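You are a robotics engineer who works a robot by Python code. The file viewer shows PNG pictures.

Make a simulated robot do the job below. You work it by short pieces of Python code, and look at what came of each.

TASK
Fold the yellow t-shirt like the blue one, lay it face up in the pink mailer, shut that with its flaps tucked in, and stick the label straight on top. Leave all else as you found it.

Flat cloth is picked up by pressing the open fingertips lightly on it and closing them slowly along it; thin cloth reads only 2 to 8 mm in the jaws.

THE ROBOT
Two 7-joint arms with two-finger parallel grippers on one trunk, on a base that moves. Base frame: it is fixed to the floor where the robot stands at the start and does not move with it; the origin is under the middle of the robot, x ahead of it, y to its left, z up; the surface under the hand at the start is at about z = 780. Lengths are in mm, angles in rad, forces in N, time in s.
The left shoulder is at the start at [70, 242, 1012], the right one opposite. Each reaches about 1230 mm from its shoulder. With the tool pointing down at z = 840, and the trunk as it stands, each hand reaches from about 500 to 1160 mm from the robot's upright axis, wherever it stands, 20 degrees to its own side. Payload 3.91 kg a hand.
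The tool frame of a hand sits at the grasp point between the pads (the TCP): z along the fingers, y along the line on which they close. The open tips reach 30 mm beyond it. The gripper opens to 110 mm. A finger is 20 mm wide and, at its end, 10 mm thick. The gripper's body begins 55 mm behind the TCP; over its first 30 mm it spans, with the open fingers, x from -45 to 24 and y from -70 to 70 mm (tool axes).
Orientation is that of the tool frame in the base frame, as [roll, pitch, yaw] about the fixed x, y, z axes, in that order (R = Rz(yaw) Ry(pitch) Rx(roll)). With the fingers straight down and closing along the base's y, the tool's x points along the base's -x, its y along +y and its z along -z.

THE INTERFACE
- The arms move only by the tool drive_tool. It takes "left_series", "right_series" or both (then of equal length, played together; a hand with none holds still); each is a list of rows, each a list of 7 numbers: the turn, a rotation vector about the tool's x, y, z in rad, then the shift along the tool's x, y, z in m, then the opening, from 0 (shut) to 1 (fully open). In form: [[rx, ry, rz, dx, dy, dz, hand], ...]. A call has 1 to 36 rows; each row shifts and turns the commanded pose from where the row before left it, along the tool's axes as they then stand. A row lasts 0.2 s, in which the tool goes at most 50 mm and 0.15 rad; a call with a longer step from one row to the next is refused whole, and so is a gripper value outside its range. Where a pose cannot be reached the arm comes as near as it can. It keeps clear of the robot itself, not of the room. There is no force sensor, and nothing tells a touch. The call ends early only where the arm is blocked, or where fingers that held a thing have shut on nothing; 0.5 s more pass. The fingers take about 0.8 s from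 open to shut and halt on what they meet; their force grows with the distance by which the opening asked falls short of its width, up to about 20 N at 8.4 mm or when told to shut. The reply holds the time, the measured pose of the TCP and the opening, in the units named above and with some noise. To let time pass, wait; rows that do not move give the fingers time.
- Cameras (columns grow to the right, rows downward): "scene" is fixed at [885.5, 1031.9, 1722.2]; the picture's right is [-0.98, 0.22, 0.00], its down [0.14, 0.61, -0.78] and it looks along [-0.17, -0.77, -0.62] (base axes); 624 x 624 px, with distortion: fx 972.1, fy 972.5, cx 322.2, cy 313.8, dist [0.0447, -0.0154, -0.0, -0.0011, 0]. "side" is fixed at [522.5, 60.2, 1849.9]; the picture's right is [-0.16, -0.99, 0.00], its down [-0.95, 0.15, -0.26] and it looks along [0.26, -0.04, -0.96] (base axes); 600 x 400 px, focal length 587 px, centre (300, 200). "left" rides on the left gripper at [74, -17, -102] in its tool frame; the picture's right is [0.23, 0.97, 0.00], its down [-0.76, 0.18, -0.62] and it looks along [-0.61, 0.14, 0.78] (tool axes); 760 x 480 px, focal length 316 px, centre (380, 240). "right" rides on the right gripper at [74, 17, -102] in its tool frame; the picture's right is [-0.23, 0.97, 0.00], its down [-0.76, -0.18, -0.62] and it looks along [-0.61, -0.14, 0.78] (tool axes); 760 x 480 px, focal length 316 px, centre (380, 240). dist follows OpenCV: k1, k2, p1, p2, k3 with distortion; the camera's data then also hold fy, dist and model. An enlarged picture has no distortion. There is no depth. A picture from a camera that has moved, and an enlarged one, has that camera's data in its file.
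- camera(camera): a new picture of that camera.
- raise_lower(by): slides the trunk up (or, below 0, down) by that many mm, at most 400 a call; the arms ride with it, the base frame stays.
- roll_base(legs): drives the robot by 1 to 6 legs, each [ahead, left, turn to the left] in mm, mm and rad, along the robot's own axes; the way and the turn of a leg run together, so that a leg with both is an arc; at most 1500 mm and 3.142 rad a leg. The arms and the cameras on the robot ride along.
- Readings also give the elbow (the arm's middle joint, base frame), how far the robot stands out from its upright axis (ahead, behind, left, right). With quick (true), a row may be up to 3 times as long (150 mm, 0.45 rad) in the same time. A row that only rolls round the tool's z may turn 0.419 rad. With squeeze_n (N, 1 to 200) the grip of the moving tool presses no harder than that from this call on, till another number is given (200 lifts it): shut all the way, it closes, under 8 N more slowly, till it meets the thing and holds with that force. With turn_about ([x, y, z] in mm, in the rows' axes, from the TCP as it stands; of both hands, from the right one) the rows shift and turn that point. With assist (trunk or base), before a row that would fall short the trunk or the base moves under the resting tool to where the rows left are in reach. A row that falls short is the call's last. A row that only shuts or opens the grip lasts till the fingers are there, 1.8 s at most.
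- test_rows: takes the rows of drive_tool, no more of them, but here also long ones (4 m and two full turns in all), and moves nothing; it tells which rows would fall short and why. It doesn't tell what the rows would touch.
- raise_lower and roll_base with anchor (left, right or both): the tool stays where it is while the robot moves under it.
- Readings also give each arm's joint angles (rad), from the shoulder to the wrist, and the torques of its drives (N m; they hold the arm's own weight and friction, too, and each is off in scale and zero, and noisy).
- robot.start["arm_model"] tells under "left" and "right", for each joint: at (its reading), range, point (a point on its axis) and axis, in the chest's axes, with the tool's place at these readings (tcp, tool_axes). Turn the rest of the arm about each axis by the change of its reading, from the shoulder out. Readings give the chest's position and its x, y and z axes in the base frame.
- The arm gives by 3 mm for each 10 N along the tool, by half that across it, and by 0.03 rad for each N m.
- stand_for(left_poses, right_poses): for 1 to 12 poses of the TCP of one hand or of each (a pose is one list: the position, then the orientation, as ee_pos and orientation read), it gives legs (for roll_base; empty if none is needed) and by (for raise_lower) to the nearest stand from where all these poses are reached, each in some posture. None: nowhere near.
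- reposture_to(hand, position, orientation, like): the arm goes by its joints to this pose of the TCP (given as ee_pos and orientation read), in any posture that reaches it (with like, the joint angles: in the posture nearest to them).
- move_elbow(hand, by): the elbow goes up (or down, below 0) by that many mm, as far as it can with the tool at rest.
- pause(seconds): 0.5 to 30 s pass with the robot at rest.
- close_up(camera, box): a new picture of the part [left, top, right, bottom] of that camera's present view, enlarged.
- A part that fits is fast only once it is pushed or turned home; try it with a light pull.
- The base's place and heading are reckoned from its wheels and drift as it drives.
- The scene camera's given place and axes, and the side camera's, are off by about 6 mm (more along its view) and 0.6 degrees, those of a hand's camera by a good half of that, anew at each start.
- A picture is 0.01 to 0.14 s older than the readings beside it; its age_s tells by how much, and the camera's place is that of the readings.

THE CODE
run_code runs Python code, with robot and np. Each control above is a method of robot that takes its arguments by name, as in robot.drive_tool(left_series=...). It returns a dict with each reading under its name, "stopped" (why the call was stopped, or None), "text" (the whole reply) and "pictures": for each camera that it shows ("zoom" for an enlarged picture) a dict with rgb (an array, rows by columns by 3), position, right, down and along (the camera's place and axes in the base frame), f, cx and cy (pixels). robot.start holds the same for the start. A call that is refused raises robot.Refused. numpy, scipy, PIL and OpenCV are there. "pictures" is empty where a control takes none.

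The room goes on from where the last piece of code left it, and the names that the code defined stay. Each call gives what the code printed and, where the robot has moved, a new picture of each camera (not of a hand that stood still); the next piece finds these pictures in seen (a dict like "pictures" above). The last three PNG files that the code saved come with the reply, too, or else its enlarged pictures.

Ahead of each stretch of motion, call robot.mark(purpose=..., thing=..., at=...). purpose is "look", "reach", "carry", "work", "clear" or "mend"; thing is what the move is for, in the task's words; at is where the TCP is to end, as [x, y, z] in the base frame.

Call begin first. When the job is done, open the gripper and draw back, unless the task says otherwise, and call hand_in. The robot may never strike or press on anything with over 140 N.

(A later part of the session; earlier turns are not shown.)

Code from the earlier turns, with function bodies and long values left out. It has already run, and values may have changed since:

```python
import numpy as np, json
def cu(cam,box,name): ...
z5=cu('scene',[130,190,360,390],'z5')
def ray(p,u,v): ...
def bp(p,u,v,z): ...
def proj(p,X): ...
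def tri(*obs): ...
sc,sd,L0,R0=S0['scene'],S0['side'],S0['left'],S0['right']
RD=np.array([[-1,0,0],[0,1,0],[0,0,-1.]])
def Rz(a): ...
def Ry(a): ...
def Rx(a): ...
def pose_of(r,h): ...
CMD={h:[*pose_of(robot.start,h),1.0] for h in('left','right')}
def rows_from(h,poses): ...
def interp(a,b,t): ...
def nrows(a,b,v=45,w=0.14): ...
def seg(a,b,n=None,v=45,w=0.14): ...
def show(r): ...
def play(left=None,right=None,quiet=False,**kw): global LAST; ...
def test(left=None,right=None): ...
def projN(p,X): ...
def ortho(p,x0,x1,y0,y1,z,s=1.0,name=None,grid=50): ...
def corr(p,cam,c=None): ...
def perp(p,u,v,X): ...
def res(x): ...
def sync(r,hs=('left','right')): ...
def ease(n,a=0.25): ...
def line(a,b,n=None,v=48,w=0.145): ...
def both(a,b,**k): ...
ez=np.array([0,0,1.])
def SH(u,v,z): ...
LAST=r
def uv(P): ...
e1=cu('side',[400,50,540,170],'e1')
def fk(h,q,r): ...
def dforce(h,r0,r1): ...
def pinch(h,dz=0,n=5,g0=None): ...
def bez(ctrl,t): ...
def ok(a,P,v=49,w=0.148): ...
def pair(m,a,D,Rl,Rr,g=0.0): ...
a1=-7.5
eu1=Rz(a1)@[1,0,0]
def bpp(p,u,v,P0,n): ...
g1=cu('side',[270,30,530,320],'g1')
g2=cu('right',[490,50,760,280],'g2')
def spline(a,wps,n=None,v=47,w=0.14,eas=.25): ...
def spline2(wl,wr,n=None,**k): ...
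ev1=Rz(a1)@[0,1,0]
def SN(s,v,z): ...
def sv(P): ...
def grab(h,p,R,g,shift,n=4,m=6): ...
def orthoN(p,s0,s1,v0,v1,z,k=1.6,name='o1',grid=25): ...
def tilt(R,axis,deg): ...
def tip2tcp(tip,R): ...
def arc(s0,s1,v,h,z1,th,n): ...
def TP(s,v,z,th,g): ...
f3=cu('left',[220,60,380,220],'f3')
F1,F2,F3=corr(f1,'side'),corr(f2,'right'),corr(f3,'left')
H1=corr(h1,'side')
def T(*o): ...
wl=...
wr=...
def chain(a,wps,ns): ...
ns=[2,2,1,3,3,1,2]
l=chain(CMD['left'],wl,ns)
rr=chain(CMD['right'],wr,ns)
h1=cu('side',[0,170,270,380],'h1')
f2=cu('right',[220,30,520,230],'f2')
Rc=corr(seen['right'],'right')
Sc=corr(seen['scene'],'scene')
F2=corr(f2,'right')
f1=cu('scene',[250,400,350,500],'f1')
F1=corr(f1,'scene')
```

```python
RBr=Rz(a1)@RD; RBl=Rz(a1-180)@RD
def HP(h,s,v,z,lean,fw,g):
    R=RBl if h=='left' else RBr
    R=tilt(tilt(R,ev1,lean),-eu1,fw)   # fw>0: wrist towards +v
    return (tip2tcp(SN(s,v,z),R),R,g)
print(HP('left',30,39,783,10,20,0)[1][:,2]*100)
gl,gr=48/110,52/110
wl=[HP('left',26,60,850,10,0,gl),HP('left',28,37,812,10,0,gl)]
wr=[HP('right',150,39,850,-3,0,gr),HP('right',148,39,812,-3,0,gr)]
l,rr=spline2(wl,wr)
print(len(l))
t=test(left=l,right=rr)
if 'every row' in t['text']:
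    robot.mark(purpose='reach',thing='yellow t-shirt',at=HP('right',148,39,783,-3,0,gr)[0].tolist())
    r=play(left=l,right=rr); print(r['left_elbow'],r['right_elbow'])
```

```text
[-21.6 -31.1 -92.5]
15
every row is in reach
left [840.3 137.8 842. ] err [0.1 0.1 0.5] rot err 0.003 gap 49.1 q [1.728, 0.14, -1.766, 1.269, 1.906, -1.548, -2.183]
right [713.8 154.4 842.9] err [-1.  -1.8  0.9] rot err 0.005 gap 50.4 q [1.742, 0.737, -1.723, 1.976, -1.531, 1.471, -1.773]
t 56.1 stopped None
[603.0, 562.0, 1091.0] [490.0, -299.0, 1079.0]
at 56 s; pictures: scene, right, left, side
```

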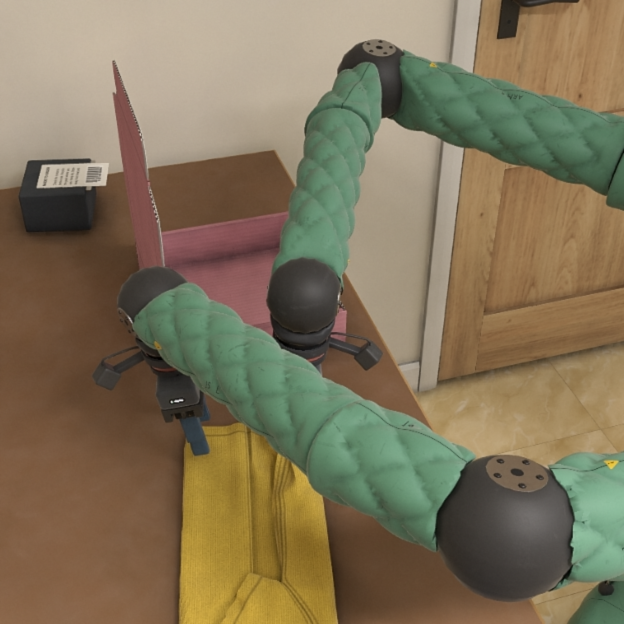

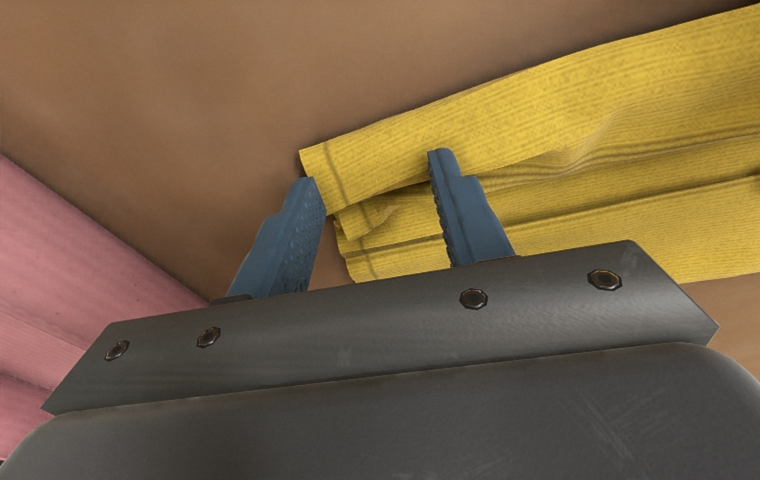

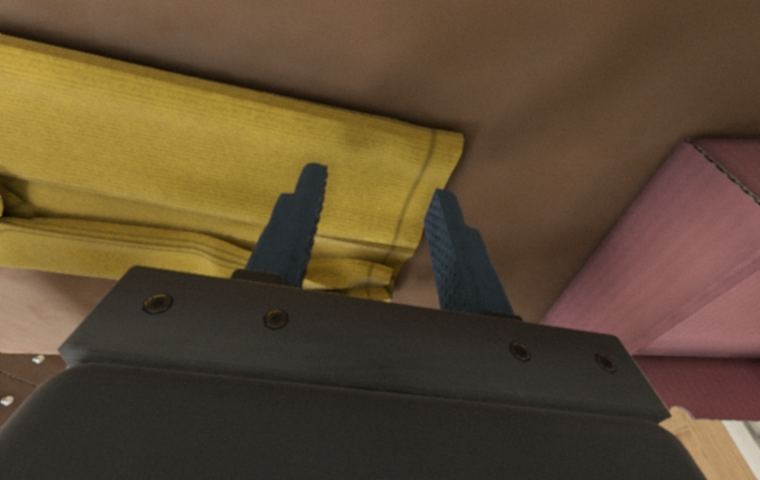

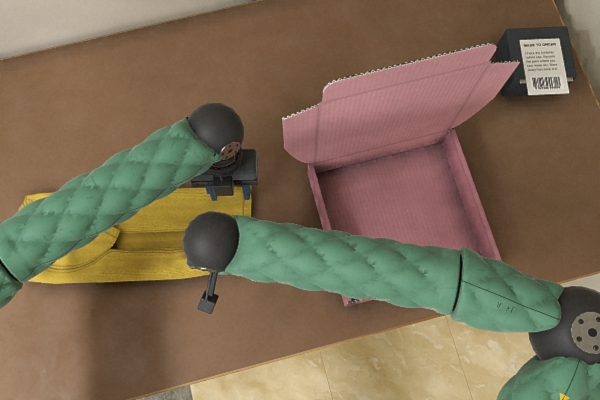

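```python
Lc,Rc=corr(seen['left'],'left'),corr(seen['right'],'right')
print('left sees far corner',sv(bp(Lc,464,134,786)),sv(bp(Lc,415,250,788)),'N edge',sv(bp(Lc,200,70,786)))
print('right sees near corner',sv(bp(Rc,300,150,789)),sv(bp(Rc,331,213,799)),'F edge',sv(bp(Rc,450,97,790)),sv(bp(Rc,560,55,790)))
def foldpath(h,s0,s1,v0,v1,z0,z1,hh,lean0,lean1,fw1,n):
    out=[]
    for t in ease(n,.25):
        a=np.pi*t; v=v0+(v1-v0)*(1-np.cos(a))/2; z=z0+(z1-z0)*t+hh*np.sin(a)
        k=min(1,t*1.6)
        out.append(HP(h,s0+(s1-s0)*min(1,t*2),v,z,lean0+(lean1-lean0)*k,fw1*t,0.0))
    return out
fl=foldpath('left',28,26,37,338,783,812,118,10,18,25,18); fr=foldpath('right',148,158,39,338,783,812,118,-3,-15,25,18)
t=test(left=fl,right=fr)
```

```text
left sees far corner [  4.2   1.9 786. ] [ 91.6  -0.3 788. ] N edge [  2.8 123.2 786. ]
right sees near corner [162.3   1.9 789. ] [128.3   7.6 799. ] F edge [170.6  77.3 790. ] [176.7 123.4 790. ]
every row is in reach
at 56 s; pictures: scene, side
```

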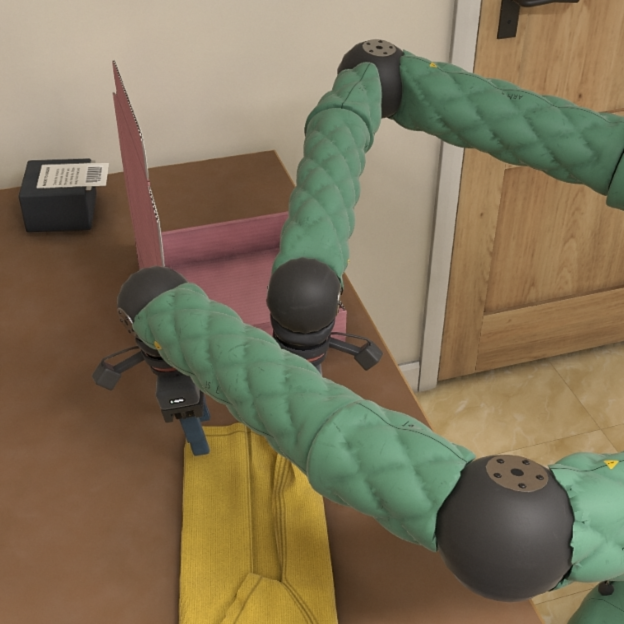

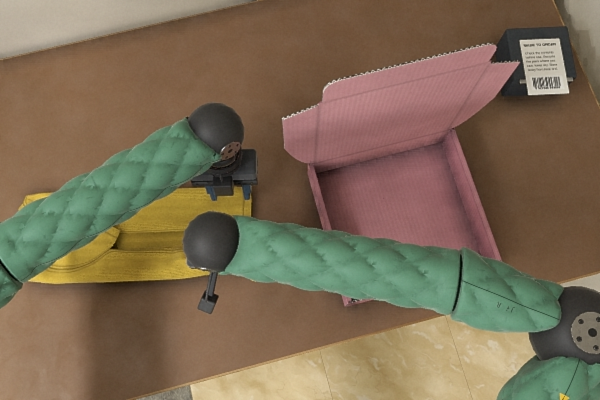

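```python
r0=LAST
pl=HP('left',28,42,783,10,0,gl); pr=HP('right',148,45,783.5,-3,0,gr)
l=line(CMD['left'],pl,n=5); rr=line(CMD['right'],pr,n=5)
for k in np.linspace(1,0,7)[1:]:
    l.append((pl[0],pl[1],.17+(gl-.17)*k)); rr.append((pr[0],pr[1],.22+(gr-.22)*k))
l+=[(pl[0],pl[1],0.)]*2; rr+=[(pr[0],pr[1],0.)]*2
r=play(left=l,right=rr)
for h in('left','right'): print(h,dforce(h,r0,r))
f1=cu('left',[260,90,520,270],'f1'); f2=cu('right',[250,80,510,260],'f2')
h1=cu('side',[0,170,270,380],'h1'); orthoN(corr(h1,'side'),-40,240,-60,480,790,1.8)
```

```text
left [841.3 142.8 815.8] err [0.4 0.2 3.3] rot err 0.002 gap 7.0 q [1.695, 0.145, -1.768, 1.267, 1.878, -1.534, -2.187]
right [714.3 160.3 816.2] err [-1.3 -1.8  2.7] rot err 0.007 gap 8.4 q [1.714, 0.724, -1.745, 1.972, -1.566, 1.44, -1.763]
t 64.4 stopped None
left [0.4 0.3 4.6]
right [2.  1.6 2.3]
at 64 s; pictures: scene, right, left, side, f2.png, h1.png, o1.png
```

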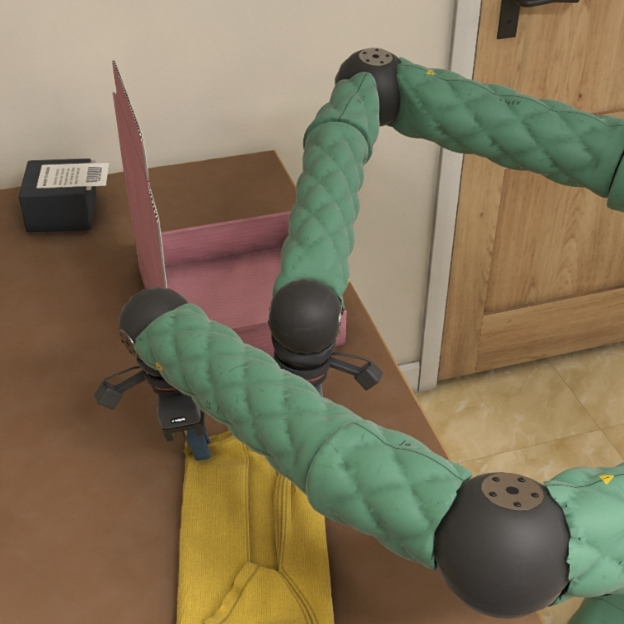

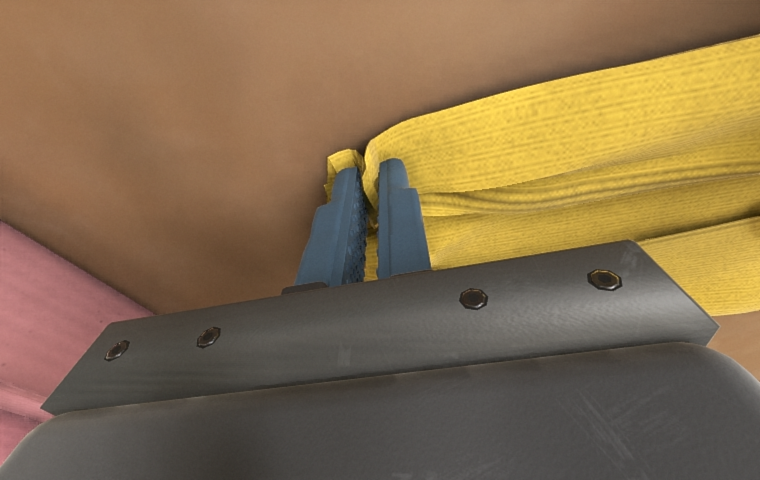

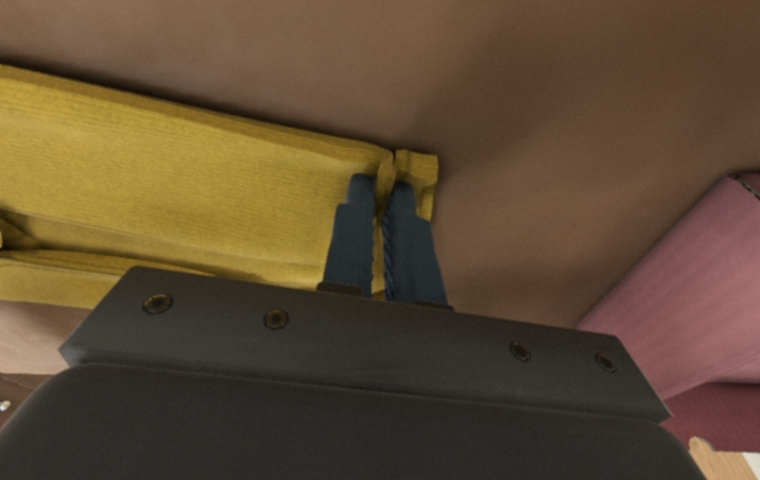

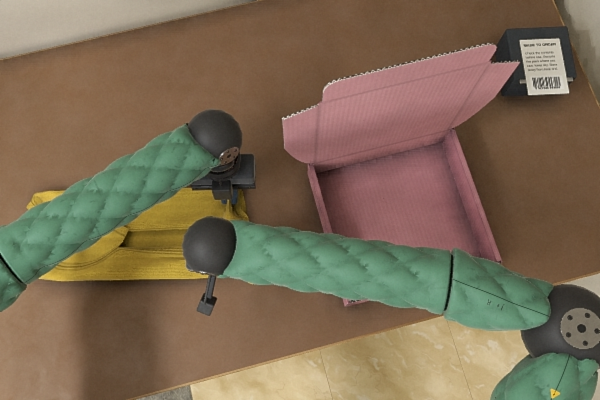

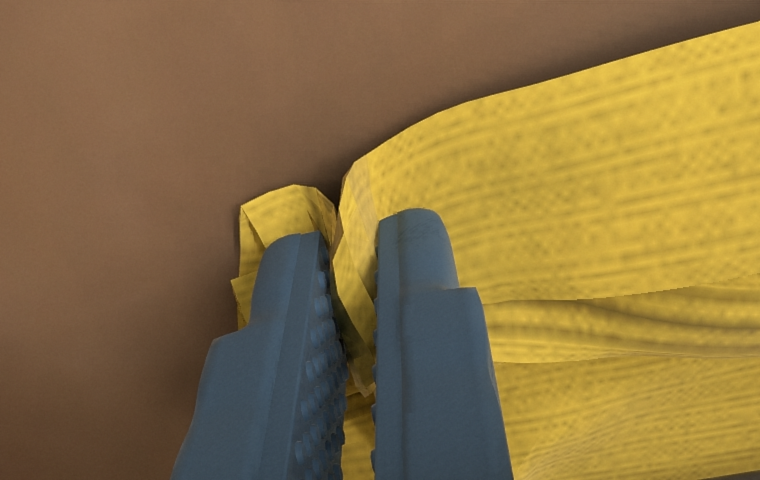

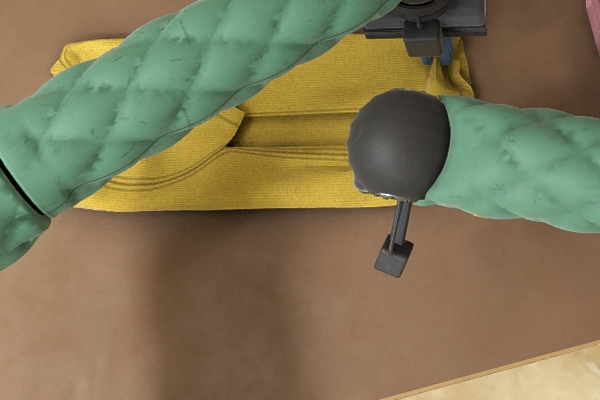

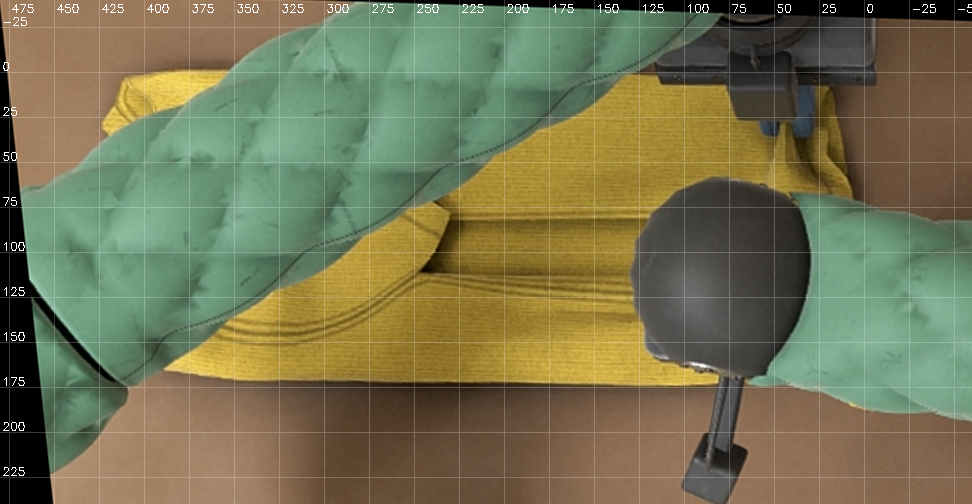

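```python
fl=foldpath('left',28,24,42,346,783,813,115,10,18,25,20); fr=foldpath('right',148,153,45,348,783.5,813,115,-3,-15,25,20)
print(ok(CMD['left'],fl),ok(CMD['right'],fr))
t=test(left=fl,right=fr)
if 'every row' in t['text']:
    robot.mark(purpose='work',thing='yellow t-shirt',at=fr[-1][0].tolist())
    r=play(left=fl,right=fr); print(r['left_elbow'],r['right_elbow'])
    h1=cu('side',[0,150,220,310],'h1'); f1=cu('scene',[150,450,350,624],'f1'); orthoN(corr(h1,'side'),-40,240,100,480,800,2.2)
```

```text
True True
every row is in reach
left [890.4 455.3 839.8] err [0.3 0.4 0.9] rot err 0.005 gap 6.5 q [1.602, 0.609, -1.618, 1.281, 2.122, -1.604, -2.676]
right [744.8 474.4 841.7] err [-0.8 -1.7  2.4] rot err 0.003 gap 7.9 q [1.812, -0.007, -1.845, 1.501, -1.58, 1.745, -1.613]
t 69.6 stopped None
[532.0, 801.0, 1026.0] [597.0, 76.0, 1132.0]
at 70 s; pictures: scene, right, left, side, h1.png, f1.png, o1.png
```

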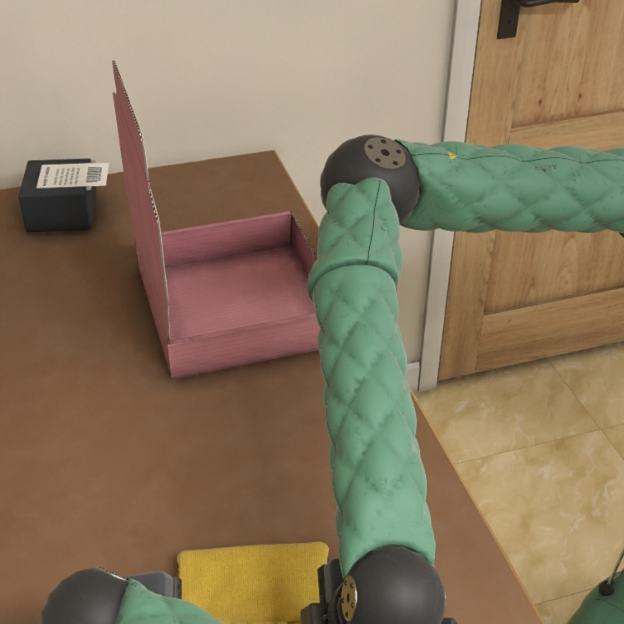

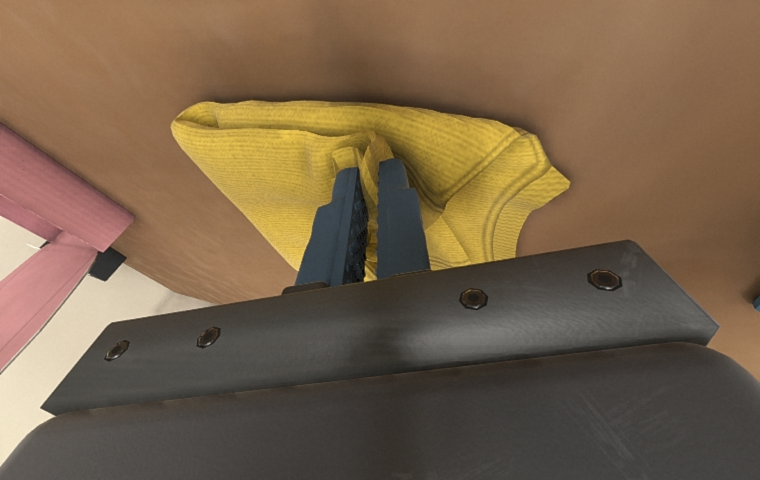

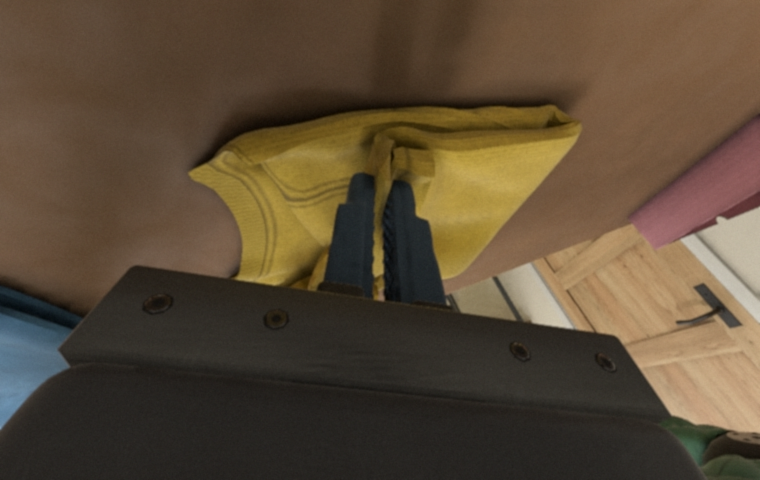

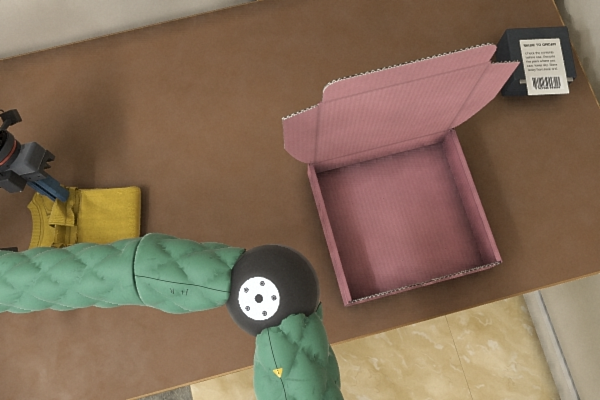

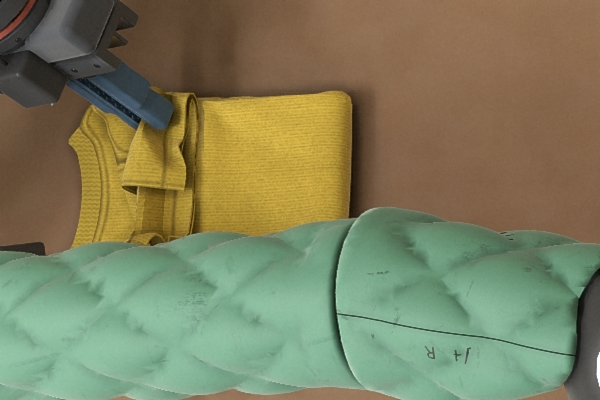

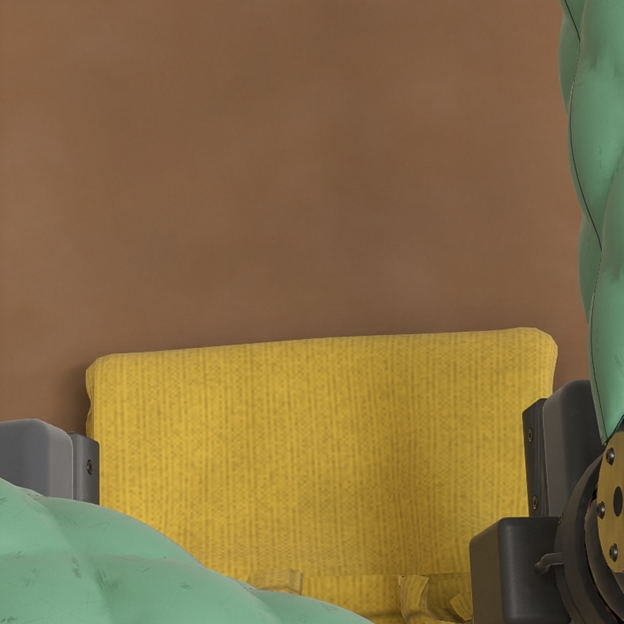

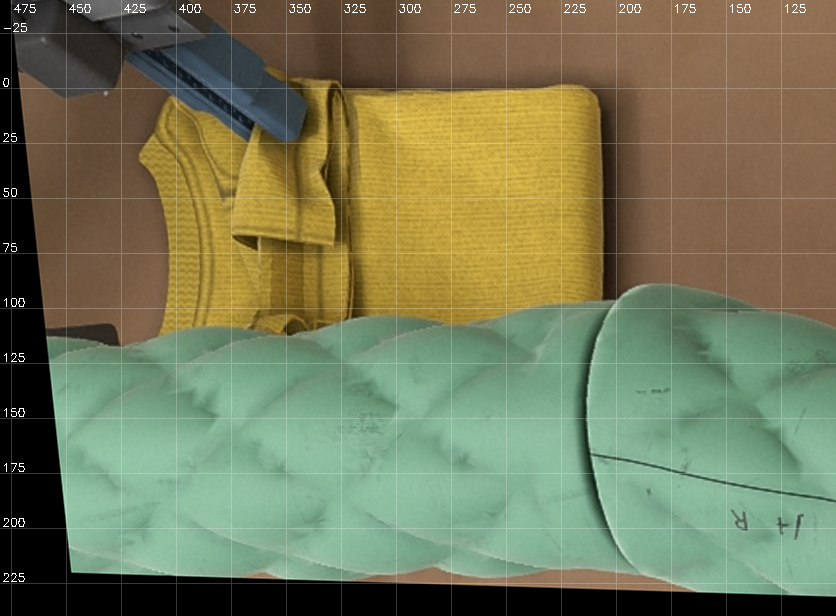

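```python
def rel(h,s,dv,lean,g):
    return [HP(h,s,341+dv,815,lean,25,0),HP(h,s,341+dv,815,lean,24,g),HP(h,s,352,814,lean,18,g),HP(h,s,368,812,lean,11,g),HP(h,s,388,809,lean,4,g),HP(h,s,408,807,lean,0,g),
            HP(h,s,426,808,lean,0,g),HP(h,s,436,826,lean,0,g),HP(h,s,425,858,lean,0,.3),HP(h,s,390,878,lean,0,.4),HP(h,s,345,882,lean,0,.5),HP(h,s,302,876,lean,0,.55),HP(h,s,275,865,lean,0,.55)]
l=rel('left',26,0,18,.2); rr=rel('right',151,2,-15,.21)
print(ok(CMD['left'],l),ok(CMD['right'],rr))
t=test(left=l,right=rr)
if 'every row' in t['text']:
    robot.mark(purpose='clear',thing='yellow t-shirt',at=rr[-1][0].tolist())
    r=play(left=l,right=rr); print(r['left_elbow'],r['right_elbow'])
    h1=cu('side',[0,150,220,310],'h1')
```

```text
True True
every row is in reach
left [877.1 373.  894.4] err [-0.2  0.2  0.9] rot err 0.005 gap 60.6 q [1.758, 0.433, -1.737, 1.306, 1.953, -1.761, -2.407]
right [735.5 390.  896.6] err [-1.  -1.4  2.6] rot err 0.006 gap 61.0 q [1.798, 0.318, -1.688, 1.796, -1.644, 1.484, -1.525]
t 72.6 stopped None
[566.0, 716.0, 1100.0] [583.0, -96.0, 1126.0]
at 73 s; pictures: scene, right, left, side, h1.png
```

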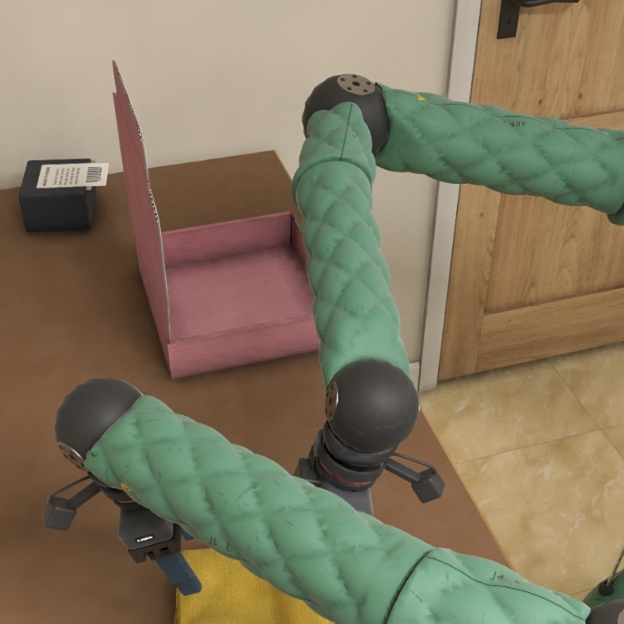

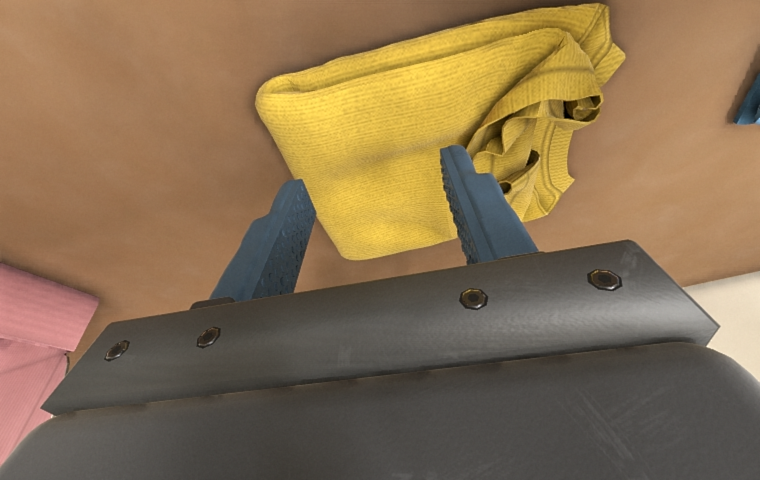

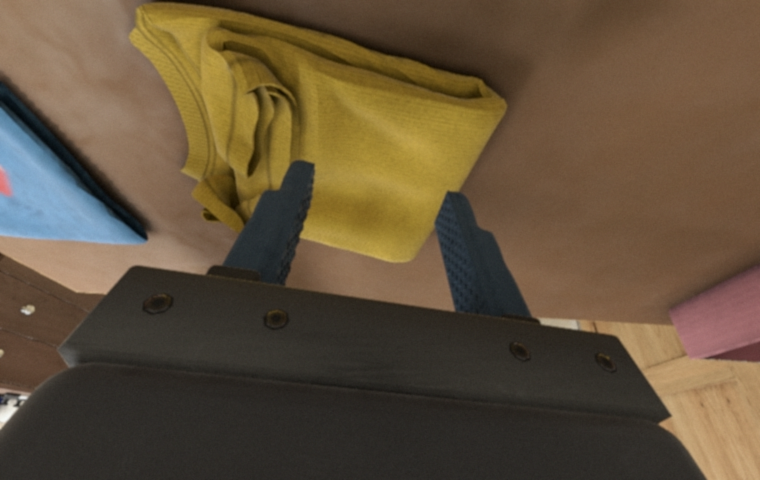

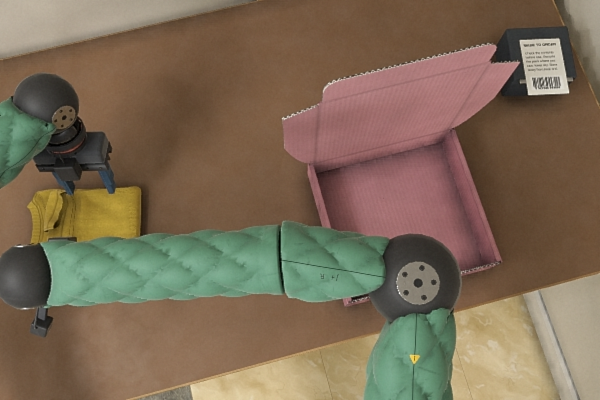

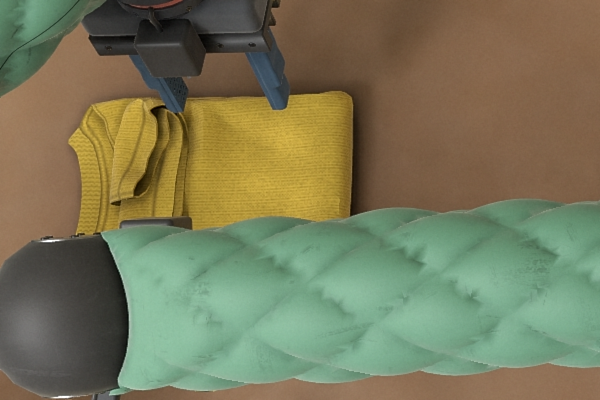

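```python
f1=cu('left',[120,0,360,240],'f1'); f2=cu('right',[430,0,660,240],'f2')
Lc,Rc=corr(seen['left'],'left'),corr(seen['right'],'right'); H1=corr(h1,'side')
print('crease far',T((Lc,505,101),(H1,350,97)),T((Lc,505,103),(Rc,350,260)))
print('crease near',T((Rc,256,100),(Lc,408,260)))
print('collar tips',T((Lc,129,38),(H1,68,141),(Rc,574,180)),T((Rc,626,55),(Lc,181,170)))
orthoN(Rc,-30,210,170,450,798,2.6,'o1')
```

```text
crease far (array([  4.6, 210.8, 798.3]), [1.9, 1.9]) (array([  3.1, 215.9, 805.2]), [1.0, 1.0])
crease near (array([174.7, 218.2, 809.6]), [1.5, 1.5])
collar tips (array([ 29.2, 424.5, 783.6]), [1.3, 2.4, 1.6]) (array([134. , 426.9, 784.4]), [0.2, 0.2])
at 73 s; pictures: f1.png, f2.png, o1.png
```

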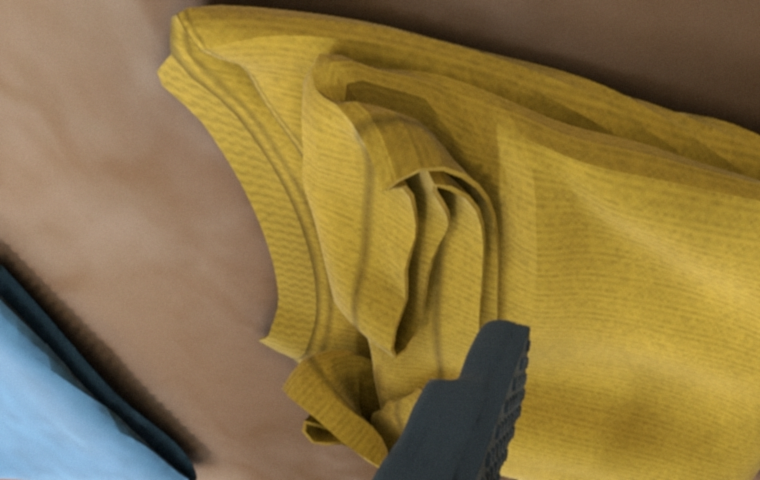

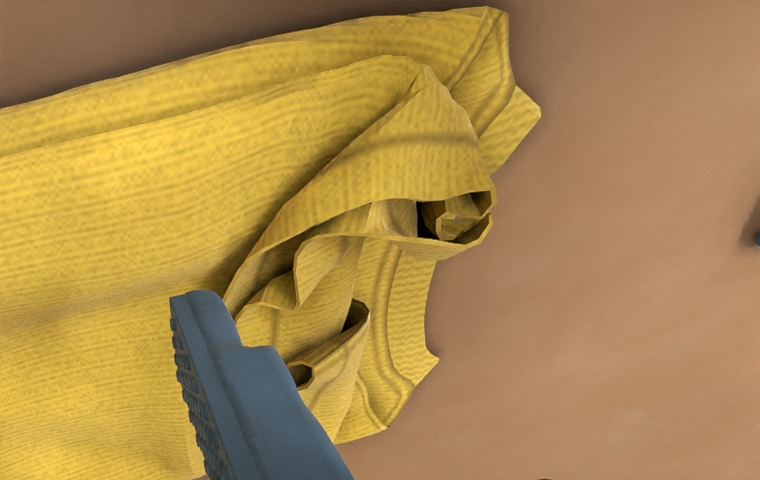

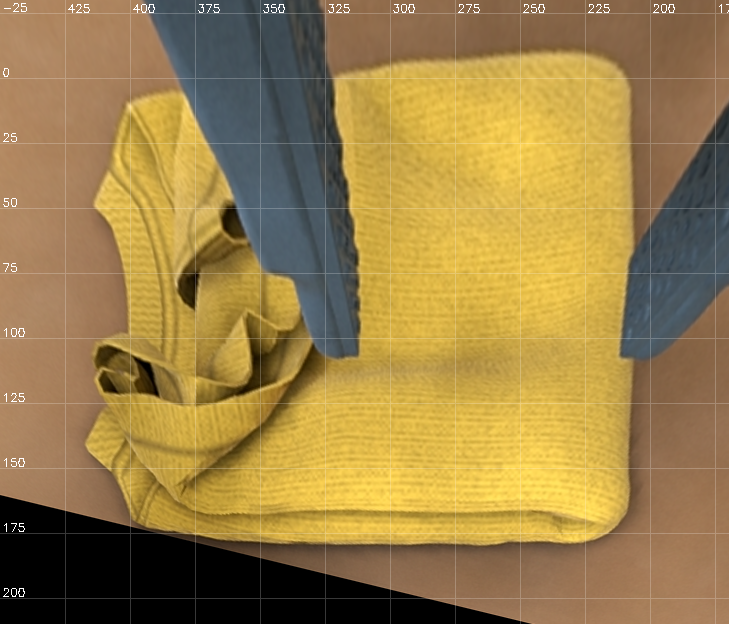

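```python
F1,F2=corr(f1,'left'),corr(f2,'right')
print('flap1 corner',T((F1,398,354),(F2,370,315),(H1,111,204)))
print('roll tip',T((F1,284,388),(F2,494,195)))
print('far kink',T((F1,320,56),(H1,128,99)))
h2=cu('side',[20,175,100,245],'h2'); H2=corr(h2,'side')
for (u,v) in[(497,290),(485,215)]:
    print([ (z,proj(H2,bp(F1,u,v,z)).round(0).tolist(),sv(bp(F1,u,v,z)).round(0).tolist()) for z in(805,815,825)])
```

```text
flap1 corner (array([ 91.1, 368.5, 815.7]), [10.3, 7.3, 8.1])
roll tip (array([127.4, 405.2, 810.8]), [1.2, 1.2])
far kink (array([  2.5, 369.7, 806.3]), [2.5, 2.5])
[(805, [380.0, 261.0], [63.0, 326.0, 805.0]), (815, [377.0, 226.0], [54.0, 324.0, 815.0]), (825, [374.0, 191.0], [45.0, 322.0, 825.0])]
[(805, [376.0, 181.0], [36.0, 329.0, 805.0]), (815, [373.0, 150.0], [29.0, 327.0, 815.0]), (825, [370.0, 120.0], [21.0, 325.0, 825.0])]
at 73 s; pictures: h2.png
```

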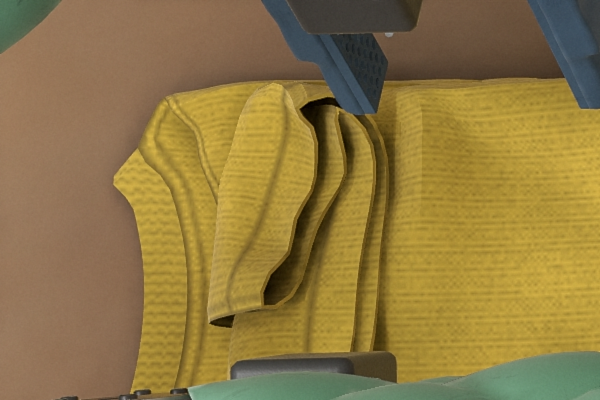

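```python
def EP(h,s,v,z,lean,phi,gap,g=None):
    c,s_=np.cos(np.radians(phi)),np.sin(np.radians(phi))
    return HP(h,s,v-gap/2*c,z-gap/2*s_,lean,-phi,gap/110 if g is None else g)
wr=[EP('right',150,244,830,-11,5,46),EP('right',150,242,786.6,-11,6,46)]
rr=chain(CMD['right'],wr,[2,4])
wl=[HP('left',62,296,835,12,0,.1),HP('left',70,300,799.5,10,0,0)]
l=chain(CMD['left'],wl,[3,3])
l2=chain(l[-1],[HP('left',72,345,799,10,0,0),HP('left',72,385,798,10,0,0),HP('left',72,420,797,10,0,0),HP('left',66,430,816,11,0,.1),HP('left',50,410,852,12,0,.25),HP('left',30,330,862,12,0,.42)],[3,2,2,1,1,2])
print(ok(CMD['left'],l+l2),ok(CMD['right'],rr))
t=test(left=l+l2,right=rr+[rr[-1]]*len(l2))
if 'every row' in t['text']:
    robot.mark(purpose='mend',thing='yellow t-shirt',at=l2[6][0].tolist())
    r0=LAST
    r=play(left=l+l2,right=rr); print(dforce('right',r0,r))
    h2=cu('side',[0,160,160,270],'h2'); f1=cu('left',[160,0,460,240],'f1')
```

```text
True True
every row is in reach
left [877.8 428.5 892. ] err [0.3 0.2 0.7] rot err 0.003 gap 46.6 q [1.768, 0.538, -1.744, 1.393, 1.88, -1.684, -2.436]
right [730.1 331.  816.8] err [-1.7 -1.5  3.3] rot err 0.005 gap 46.3 q [1.688, 0.461, -1.71, 1.887, -1.705, 1.344, -1.545]
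t 76.5 stopped None
[ 1.9 -3.1  4.4]
at 76 s; pictures: scene, right, left, side, h2.png, f1.png
```

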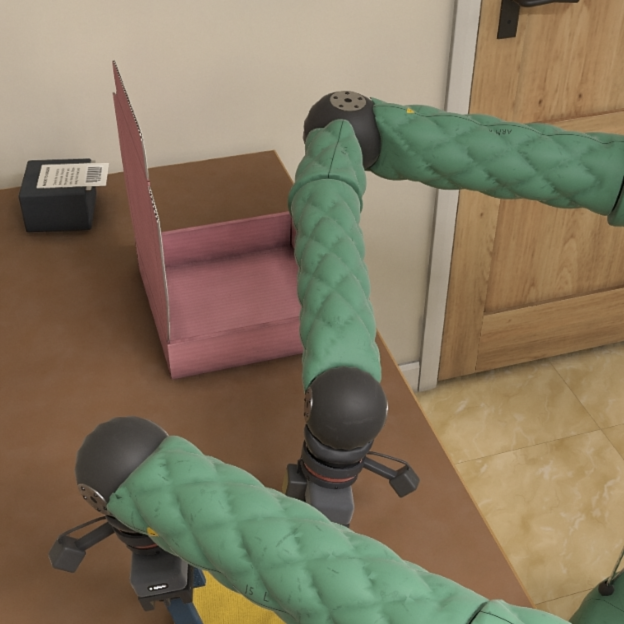

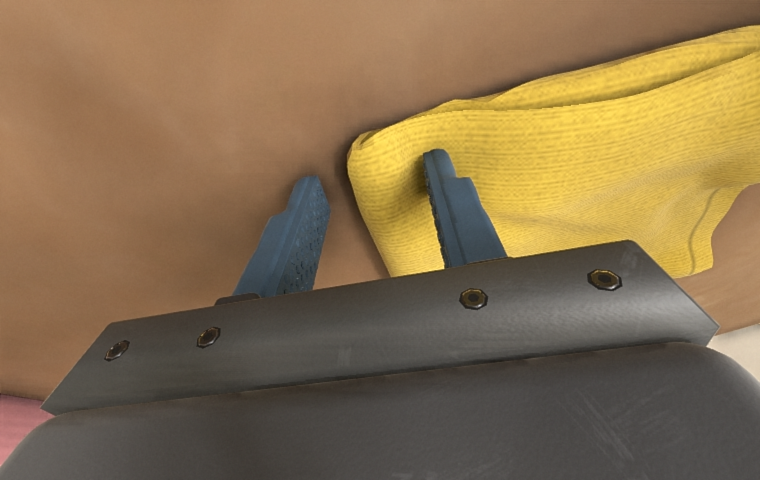

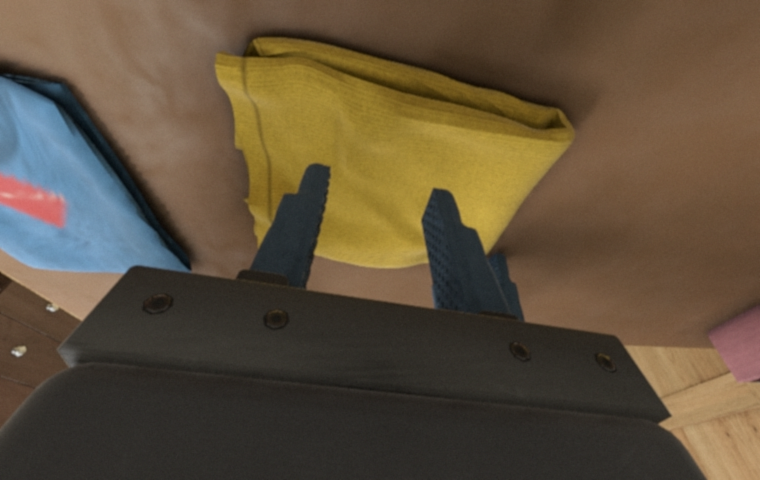

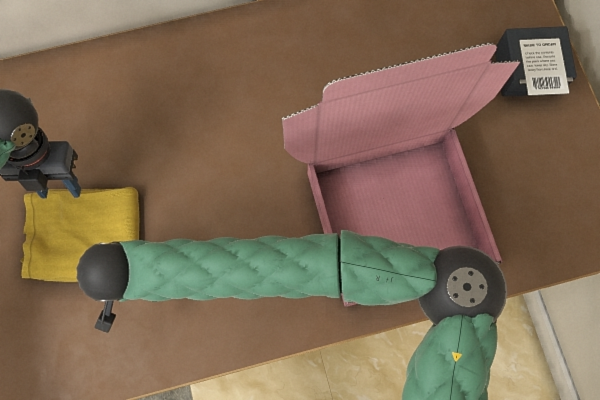

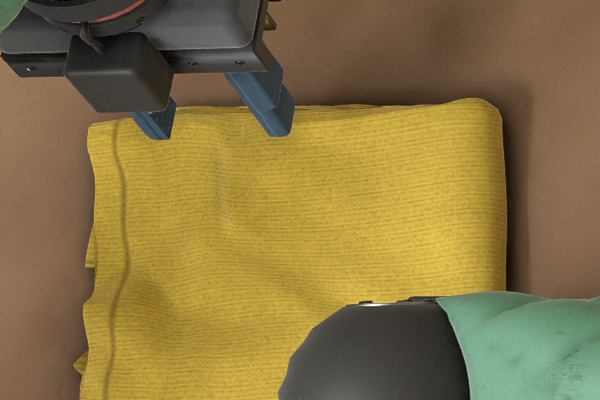

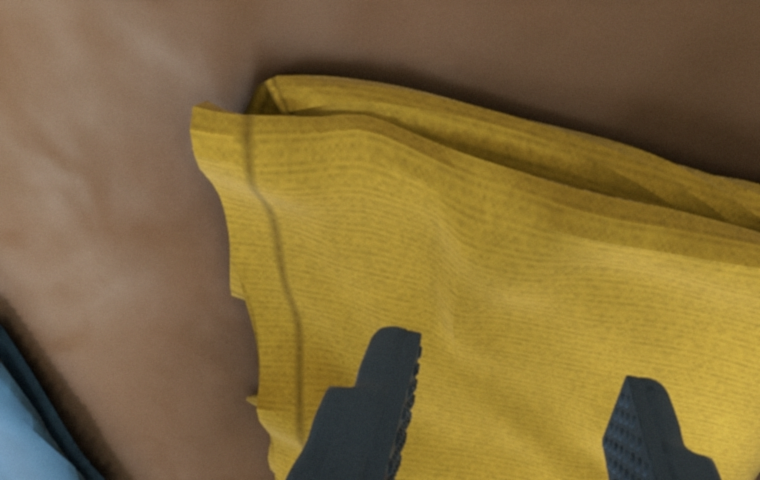

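```python
H2,F1=corr(h2,'side'),corr(f1,'left'); Lc,Rc=corr(seen['left'],'left'),corr(seen['right'],'right')
print('hem far',T((H2,89,126),(F1,192,109)),'hem mid',T((H2,84,267),(F1,231,294)),'collar',T((H2,73,364),(F1,247,400)))
print('shoulder far',sv(bp(F1,262,85,784)))
print('crease far',T((H2,500,110),(Lc,573,135)),'near',sv(bp(Rc,348,155,795)))
h1=cu('side',[0,160,200,300],'h1'); orthoN(corr(h1,'side'),-30,210,170,460,799,2.6,'o1')
# box from the earlier uncovered pictures
G1=corr(g1,'side'); G2=corr(g2,'right')
print('FL',tri((G1,248,381),(G2,257,246),(corr(z5,'scene'),587,367)))
print('BL',tri((G1,197,185),(G2,710,54),(corr(z5,'scene'),102,460)))
print('BR',tri((G1,398,136),(G2,655,387)), bp(corr(e1,'side'),246,260,846.5))
print('BR floor',tri((G1,383,154),(G2,597,346),(corr(e1,'side'),209,307)))
print('BL floor',tri((G1,211,197),(G2,614,108)))
```

```text
hem far (array([ 10.6, 420.5, 807.3]), [0.3, 0.3]) hem mid (array([ 79.8, 425.7, 787.9]), [0.1, 0.1]) collar (array([130.1, 425.5, 789.5]), [0.0, 0.0])
shoulder far [ 10.6 410.2 784. ]
crease far (array([  9.1, 215.5, 799.6]), [3.3, 3.3]) near [174.2 211.3 795. ]
FL (array([604.1, -31.8, 851.4]), [3.8, 5.0, 3.3])
BL (array([863.4, -11. , 846.5]), [1.6, 2.1, 1.0])
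BR (array([ 888.1, -284.5,  848. ]), [1.3, 1.3]) [ 888.5 -286.4  846.5]
BR floor (array([ 882.5, -276.5,  795.2]), [0.8, 0.7, 0.3])
BL floor (array([841.4, -32.8, 827.6]), [10.1, 10.1])
at 76 s; pictures: h1.png, o1.png
```

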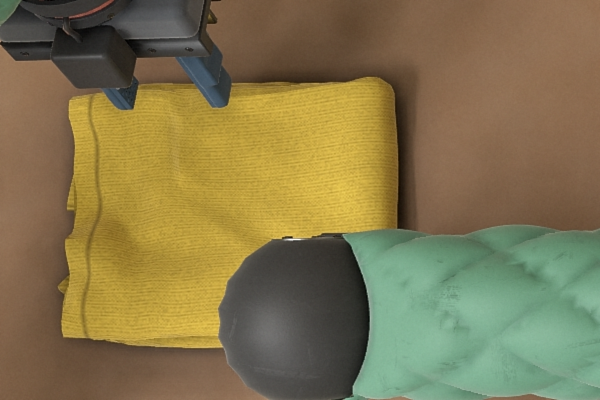

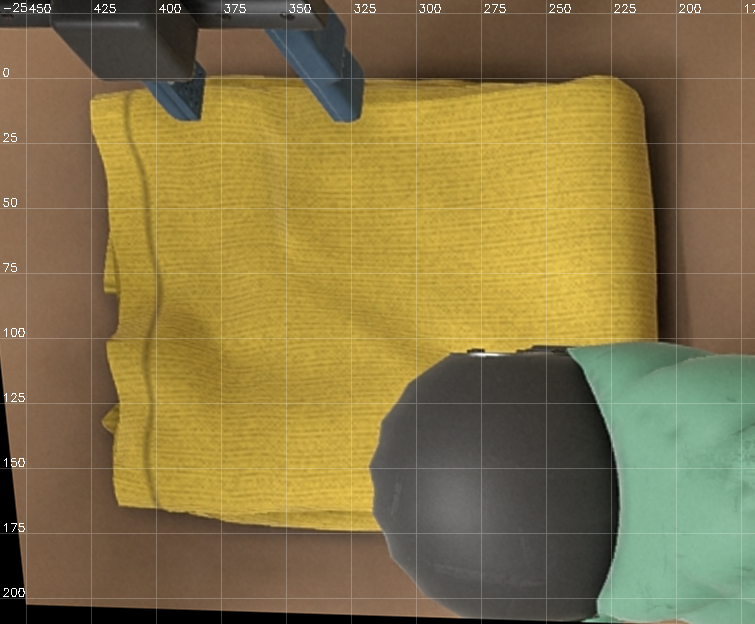

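```python
BC=np.array([747,-159.5,0.]); ba=5.25; bx=Rz(ba)@[1,0,0]; by=Rz(ba)@[0,1,0]
def BX(X,Y,z): return BC+bx*X+by*Y+ez*z
def bxy(P): P=np.array(P,float); return np.array([(P-BC)@bx,(P-BC)@by,P[2]])
print('wall',bp(corr(sc,'scene'),420,390,0),bp(corr(sc,'scene'),500,372,0))
l=spline(CMD['left'],[EP('left',27,250,835,10,5,46),EP('left',27,246,786.4,10,6,46)],n=7)
robot.mark(purpose='reach',thing='yellow t-shirt',at=l[-1][0].tolist())
n0=len(l); rr=[tuple(CMD['right'])]*n0
for gap,phi in[(40,7),(34,8.5),(28,10.5),(23,12.5),(18,14.5)]:
    l.append(EP('left',27,246,786.4,10,phi,gap)); rr.append(EP('right',150,242,786.6,-11,phi,gap))
l+=[EP('left',27,246,786.8,10,16,13,0.)]*3; rr+=[EP('right',150,242,787,-11,16,13,0.)]*3
t=test(left=l,right=rr)
if 'every row' in t['text']:
    r=play(left=l,right=rr)
    f1=cu('left',[260,80,520,260],'f1'); f2=cu('right',[250,80,510,260],'f2')
```

```text
wall [ 226.4 -705.2   -0. ] [  -0.6 -728.3    0. ]
every row is in reach
left [866.9 328.  816.7] err [ 0.3 -2.5  3.3] rot err 0.007 gap 8.4 q [1.752, 0.332, -1.868, 1.377, 1.731, -1.696, -2.251]
right [732.1 340.9 817. ] err [-1.2 -3.1  3.5] rot err 0.004 gap 8.4 q [1.637, 0.501, -1.663, 1.911, -1.747, 1.211, -1.529]
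t 79.9 stopped None
at 80 s; pictures: scene, right, left, side, f1.png, f2.png
```

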